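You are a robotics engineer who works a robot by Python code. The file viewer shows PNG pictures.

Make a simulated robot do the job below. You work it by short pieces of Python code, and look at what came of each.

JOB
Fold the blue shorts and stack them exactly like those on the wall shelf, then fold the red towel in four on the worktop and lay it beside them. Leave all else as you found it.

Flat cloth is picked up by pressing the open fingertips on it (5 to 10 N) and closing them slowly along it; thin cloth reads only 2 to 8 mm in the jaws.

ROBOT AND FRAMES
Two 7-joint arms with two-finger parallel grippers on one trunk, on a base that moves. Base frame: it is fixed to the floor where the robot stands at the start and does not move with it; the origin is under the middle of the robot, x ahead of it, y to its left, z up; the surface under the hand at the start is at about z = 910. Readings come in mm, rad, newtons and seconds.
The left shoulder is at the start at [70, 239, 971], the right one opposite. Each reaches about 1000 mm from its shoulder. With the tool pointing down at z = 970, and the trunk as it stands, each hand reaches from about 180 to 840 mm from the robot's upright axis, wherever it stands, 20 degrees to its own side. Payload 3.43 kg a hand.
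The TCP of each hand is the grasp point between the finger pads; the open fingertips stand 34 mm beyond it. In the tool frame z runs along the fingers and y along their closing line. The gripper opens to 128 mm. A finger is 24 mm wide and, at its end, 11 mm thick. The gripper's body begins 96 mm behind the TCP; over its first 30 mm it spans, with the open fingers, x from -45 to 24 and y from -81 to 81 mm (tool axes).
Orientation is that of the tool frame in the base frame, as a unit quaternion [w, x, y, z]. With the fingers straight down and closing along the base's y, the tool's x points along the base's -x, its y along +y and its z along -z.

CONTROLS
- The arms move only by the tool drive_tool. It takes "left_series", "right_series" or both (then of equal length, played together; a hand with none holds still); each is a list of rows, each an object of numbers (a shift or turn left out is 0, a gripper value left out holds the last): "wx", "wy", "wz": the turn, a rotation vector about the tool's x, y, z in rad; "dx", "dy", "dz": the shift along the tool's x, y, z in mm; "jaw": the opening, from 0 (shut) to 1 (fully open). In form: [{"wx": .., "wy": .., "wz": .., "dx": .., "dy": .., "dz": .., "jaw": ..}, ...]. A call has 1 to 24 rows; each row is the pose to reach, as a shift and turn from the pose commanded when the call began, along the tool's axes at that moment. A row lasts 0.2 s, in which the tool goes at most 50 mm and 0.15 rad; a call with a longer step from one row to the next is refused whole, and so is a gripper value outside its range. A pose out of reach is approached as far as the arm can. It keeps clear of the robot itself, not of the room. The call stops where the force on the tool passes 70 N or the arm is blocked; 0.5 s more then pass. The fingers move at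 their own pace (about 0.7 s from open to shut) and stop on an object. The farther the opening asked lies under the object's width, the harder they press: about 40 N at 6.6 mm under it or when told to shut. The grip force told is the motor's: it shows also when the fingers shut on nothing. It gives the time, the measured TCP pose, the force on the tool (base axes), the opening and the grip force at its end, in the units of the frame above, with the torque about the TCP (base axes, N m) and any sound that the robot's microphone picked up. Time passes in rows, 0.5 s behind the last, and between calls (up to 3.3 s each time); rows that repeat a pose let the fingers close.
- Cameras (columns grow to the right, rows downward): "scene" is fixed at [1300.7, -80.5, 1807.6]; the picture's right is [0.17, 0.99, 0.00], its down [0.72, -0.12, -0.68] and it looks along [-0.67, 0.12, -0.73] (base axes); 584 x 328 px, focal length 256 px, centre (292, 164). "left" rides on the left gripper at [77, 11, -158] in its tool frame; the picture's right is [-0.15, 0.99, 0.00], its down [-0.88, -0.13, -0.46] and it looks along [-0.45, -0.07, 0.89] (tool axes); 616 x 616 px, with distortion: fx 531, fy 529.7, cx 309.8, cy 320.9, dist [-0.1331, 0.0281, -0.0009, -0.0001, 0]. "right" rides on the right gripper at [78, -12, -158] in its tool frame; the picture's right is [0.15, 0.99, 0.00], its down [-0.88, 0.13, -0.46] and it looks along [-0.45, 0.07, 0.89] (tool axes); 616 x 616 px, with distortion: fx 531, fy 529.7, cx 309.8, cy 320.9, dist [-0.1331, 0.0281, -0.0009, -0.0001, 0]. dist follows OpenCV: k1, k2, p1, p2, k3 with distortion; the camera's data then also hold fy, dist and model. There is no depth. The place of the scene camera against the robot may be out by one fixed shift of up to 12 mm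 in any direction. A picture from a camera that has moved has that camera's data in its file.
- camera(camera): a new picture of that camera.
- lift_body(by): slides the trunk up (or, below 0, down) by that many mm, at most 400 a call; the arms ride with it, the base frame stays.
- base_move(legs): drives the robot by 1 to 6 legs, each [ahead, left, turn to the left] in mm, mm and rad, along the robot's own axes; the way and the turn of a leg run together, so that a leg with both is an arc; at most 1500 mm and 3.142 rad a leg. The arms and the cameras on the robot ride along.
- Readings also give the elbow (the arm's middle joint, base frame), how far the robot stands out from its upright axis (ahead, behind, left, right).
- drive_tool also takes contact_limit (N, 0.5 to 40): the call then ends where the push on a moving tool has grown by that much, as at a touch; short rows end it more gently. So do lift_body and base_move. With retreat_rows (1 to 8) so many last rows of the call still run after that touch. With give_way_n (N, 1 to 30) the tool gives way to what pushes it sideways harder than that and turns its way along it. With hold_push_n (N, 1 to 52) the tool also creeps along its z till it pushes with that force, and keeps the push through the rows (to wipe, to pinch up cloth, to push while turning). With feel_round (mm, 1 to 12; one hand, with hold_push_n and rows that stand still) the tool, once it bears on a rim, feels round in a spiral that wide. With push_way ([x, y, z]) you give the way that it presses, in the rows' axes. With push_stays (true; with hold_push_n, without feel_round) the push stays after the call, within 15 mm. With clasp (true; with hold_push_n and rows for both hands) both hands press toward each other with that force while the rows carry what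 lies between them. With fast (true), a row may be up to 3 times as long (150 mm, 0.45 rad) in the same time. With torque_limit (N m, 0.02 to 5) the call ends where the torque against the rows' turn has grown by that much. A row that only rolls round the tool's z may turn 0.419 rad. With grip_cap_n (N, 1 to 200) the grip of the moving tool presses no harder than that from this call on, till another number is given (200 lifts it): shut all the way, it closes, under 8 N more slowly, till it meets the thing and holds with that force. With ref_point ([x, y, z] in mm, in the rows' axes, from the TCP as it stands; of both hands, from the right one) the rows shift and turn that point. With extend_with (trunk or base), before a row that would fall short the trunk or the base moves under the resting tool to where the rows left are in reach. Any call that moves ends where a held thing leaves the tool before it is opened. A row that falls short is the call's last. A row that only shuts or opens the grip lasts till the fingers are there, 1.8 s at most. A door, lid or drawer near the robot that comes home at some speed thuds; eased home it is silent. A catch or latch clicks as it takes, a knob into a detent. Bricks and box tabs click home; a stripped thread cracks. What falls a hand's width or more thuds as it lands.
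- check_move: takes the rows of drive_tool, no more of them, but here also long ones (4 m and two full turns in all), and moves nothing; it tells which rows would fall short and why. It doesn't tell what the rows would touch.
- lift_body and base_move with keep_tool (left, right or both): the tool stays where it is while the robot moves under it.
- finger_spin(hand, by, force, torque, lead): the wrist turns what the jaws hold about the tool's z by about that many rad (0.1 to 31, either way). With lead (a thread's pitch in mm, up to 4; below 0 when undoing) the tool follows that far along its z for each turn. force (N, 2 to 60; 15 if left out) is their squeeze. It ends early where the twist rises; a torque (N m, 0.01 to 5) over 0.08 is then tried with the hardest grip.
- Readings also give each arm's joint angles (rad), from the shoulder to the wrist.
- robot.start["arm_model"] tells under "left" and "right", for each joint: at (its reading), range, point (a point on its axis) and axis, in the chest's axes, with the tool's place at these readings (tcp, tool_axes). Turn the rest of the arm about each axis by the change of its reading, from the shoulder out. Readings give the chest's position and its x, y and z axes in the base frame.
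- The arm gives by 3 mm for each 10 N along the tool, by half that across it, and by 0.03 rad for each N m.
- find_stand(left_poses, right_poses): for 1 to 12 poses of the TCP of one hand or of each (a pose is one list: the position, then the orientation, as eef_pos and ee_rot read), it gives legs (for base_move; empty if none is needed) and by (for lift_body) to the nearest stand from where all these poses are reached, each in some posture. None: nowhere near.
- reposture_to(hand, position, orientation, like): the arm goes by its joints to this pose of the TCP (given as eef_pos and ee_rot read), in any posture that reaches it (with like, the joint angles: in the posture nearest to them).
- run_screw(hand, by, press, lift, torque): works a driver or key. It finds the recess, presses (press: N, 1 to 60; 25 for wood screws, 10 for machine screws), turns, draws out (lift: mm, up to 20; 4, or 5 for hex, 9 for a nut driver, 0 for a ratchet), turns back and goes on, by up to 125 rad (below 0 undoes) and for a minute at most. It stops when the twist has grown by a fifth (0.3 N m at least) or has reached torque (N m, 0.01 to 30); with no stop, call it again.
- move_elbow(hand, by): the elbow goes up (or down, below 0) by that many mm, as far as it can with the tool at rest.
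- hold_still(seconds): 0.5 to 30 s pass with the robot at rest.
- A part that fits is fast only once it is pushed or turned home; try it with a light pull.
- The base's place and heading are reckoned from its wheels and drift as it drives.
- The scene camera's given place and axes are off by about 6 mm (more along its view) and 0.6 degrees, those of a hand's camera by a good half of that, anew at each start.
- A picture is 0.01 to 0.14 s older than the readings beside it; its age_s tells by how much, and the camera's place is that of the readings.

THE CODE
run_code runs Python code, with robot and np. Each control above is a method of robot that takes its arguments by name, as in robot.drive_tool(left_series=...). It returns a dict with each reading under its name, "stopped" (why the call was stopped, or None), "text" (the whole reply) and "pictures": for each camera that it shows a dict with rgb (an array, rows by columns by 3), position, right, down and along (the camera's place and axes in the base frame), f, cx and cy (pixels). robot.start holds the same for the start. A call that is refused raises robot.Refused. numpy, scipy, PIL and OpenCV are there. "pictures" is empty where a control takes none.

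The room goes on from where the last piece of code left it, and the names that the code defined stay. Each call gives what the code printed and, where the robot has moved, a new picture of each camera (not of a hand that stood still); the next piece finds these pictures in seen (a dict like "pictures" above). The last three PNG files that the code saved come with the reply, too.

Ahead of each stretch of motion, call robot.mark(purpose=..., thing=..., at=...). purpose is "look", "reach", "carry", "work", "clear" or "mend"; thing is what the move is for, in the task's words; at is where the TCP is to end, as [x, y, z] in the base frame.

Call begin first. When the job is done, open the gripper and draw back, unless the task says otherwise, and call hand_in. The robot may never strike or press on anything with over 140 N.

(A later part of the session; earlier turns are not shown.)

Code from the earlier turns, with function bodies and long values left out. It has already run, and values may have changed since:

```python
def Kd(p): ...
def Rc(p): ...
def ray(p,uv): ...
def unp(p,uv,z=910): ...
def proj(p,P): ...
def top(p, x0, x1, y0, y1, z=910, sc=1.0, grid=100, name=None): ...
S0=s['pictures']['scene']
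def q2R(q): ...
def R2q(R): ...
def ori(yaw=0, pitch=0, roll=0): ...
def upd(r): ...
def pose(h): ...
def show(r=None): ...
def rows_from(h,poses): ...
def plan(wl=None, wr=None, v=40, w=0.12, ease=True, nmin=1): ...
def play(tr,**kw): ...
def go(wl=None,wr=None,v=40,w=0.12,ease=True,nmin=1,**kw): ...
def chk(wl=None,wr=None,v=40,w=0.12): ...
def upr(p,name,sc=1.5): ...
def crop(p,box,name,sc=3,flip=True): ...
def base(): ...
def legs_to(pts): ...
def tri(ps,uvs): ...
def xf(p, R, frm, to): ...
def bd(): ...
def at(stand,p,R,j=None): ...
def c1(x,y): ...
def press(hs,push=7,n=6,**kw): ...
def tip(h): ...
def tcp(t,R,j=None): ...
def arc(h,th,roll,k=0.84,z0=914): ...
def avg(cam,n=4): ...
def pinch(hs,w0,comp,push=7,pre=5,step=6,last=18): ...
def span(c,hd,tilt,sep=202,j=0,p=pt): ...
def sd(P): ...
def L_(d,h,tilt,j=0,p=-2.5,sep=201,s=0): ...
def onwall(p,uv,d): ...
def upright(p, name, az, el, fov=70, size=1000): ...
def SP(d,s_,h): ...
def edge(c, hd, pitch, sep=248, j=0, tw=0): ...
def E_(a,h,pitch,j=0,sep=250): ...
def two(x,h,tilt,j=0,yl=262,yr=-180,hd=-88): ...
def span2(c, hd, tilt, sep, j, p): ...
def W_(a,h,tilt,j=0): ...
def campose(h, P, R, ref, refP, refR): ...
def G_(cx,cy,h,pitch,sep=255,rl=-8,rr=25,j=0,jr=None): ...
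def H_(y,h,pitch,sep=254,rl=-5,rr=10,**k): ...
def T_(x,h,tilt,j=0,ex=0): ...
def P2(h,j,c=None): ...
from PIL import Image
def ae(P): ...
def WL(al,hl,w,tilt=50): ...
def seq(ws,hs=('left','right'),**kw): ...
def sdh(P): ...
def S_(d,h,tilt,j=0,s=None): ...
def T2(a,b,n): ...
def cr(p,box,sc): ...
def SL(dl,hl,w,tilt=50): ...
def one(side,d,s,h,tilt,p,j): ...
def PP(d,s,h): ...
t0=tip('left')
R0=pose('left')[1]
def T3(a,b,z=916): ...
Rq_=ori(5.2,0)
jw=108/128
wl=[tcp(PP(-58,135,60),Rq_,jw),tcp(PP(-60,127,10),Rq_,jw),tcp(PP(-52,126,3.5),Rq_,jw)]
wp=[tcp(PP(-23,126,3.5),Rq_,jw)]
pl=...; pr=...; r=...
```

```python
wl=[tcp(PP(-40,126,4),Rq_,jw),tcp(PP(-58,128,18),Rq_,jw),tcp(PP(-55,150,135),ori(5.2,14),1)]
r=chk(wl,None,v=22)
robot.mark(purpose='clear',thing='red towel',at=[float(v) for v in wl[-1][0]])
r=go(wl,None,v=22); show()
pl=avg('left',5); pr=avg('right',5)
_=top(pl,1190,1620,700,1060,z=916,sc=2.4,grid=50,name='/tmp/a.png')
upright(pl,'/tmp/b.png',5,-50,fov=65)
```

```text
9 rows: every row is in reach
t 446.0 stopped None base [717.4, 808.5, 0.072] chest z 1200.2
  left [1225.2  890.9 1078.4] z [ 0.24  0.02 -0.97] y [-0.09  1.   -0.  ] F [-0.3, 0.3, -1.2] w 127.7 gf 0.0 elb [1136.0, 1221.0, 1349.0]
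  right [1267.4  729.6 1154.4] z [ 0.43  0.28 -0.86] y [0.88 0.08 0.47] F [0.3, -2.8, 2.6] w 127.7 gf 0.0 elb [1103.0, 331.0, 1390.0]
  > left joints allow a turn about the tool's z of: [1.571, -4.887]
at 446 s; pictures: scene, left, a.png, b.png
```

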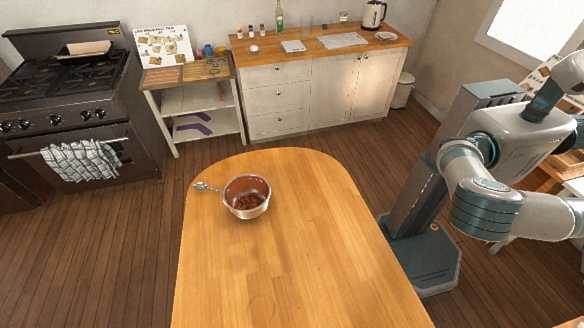

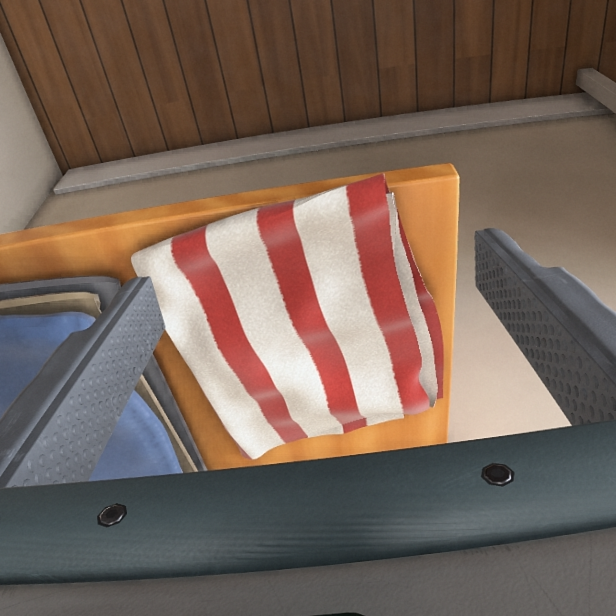

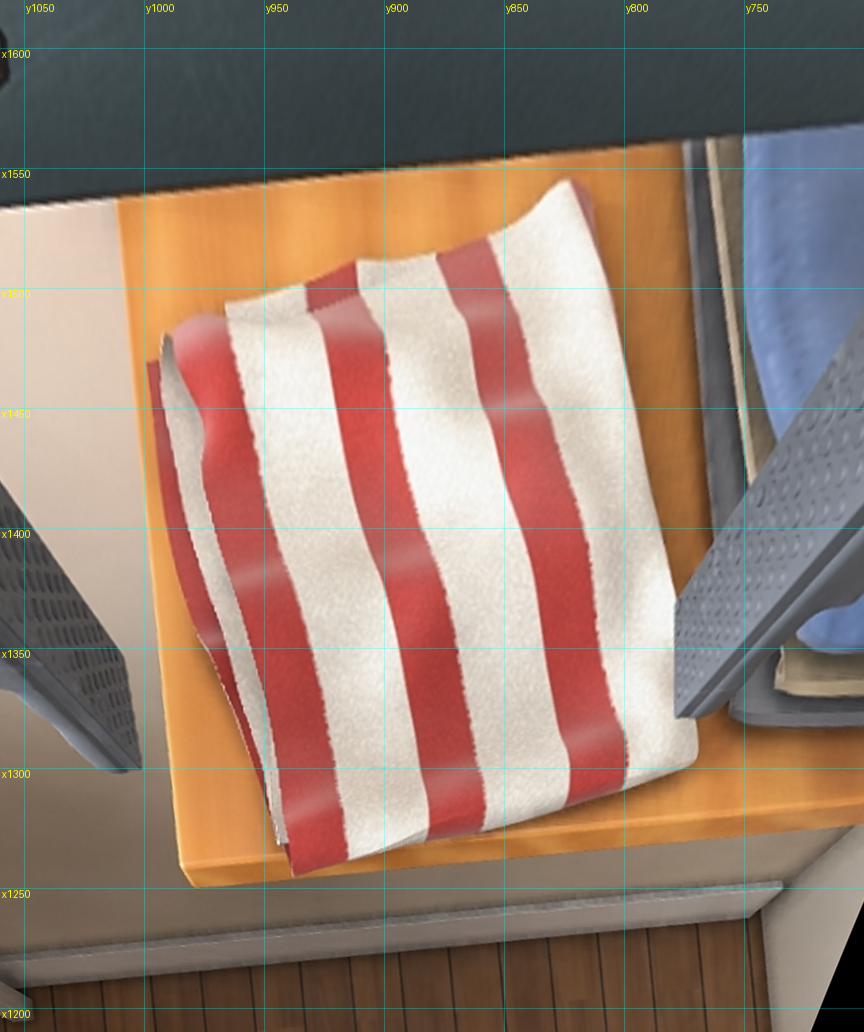

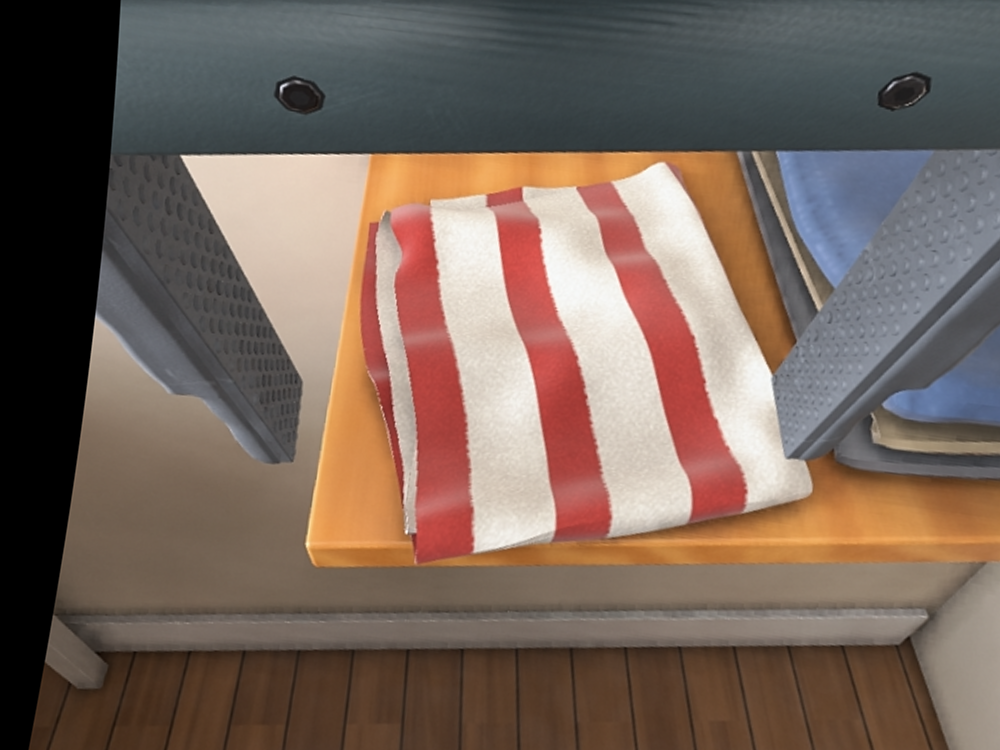

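```python
pr=avg('right',5); ps=avg('scene',5)
upright(pr,'/tmp/a.png',5,-55,fov=70)
A=Image.fromarray(S0['rgb']).resize((876,492),Image.LANCZOS); B=Image.fromarray(ps['rgb']).resize((876,492),Image.LANCZOS)
C=Image.new('RGB',(876,984)); C.paste(A,(0,0)); C.paste(B,(0,492)); C.save('/tmp/b.png')
print(sdh(tip('left')),sdh(tip('right')))
```

```text
[[-55. 150. 135.]] [[-21.  -6. 215.]]
at 446 s; pictures: a.png, b.png
```

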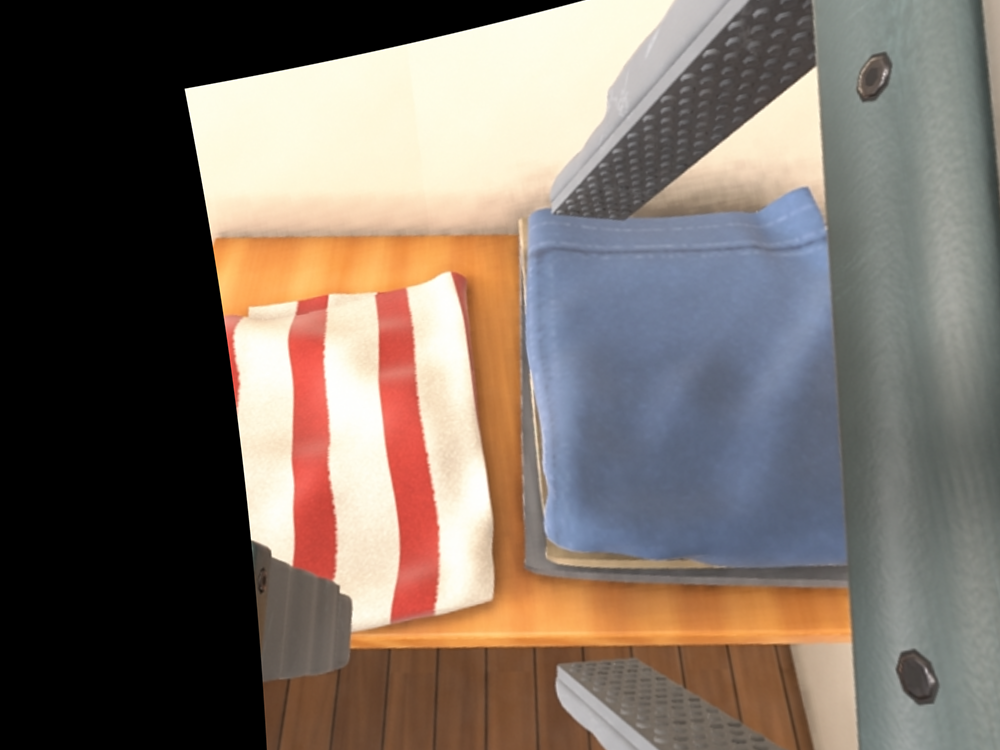

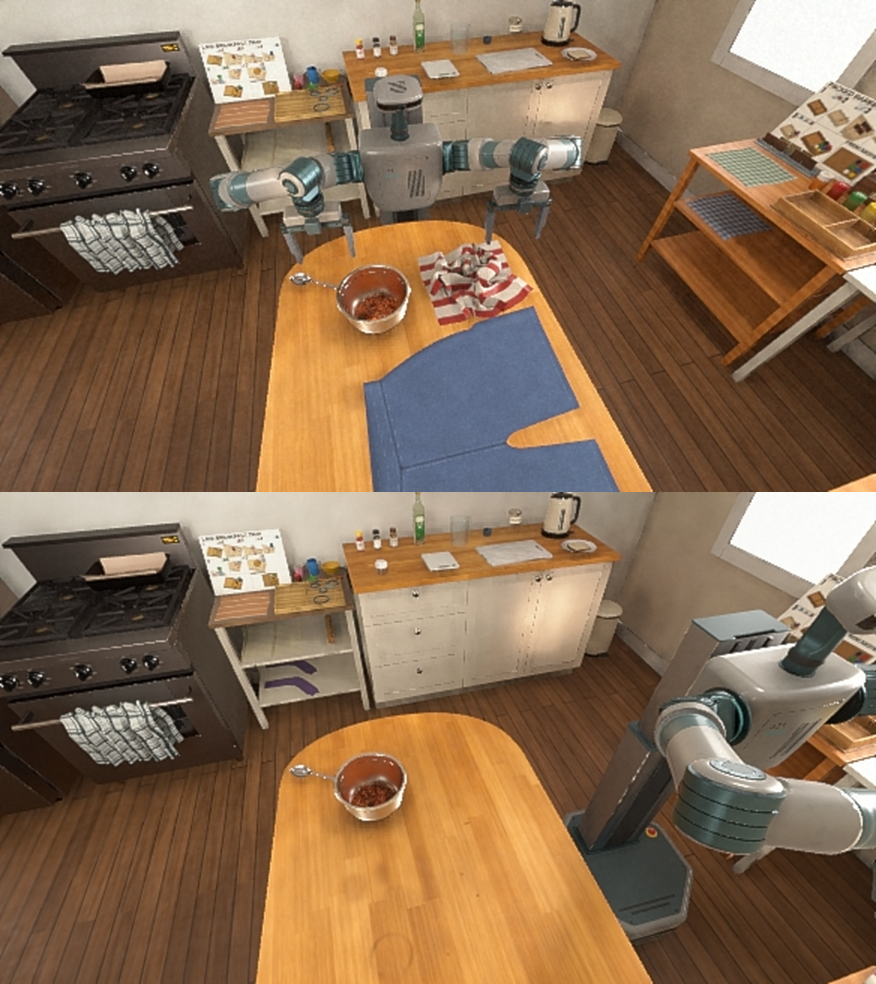

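Request:
hand_in()

```text
Handed in.
```

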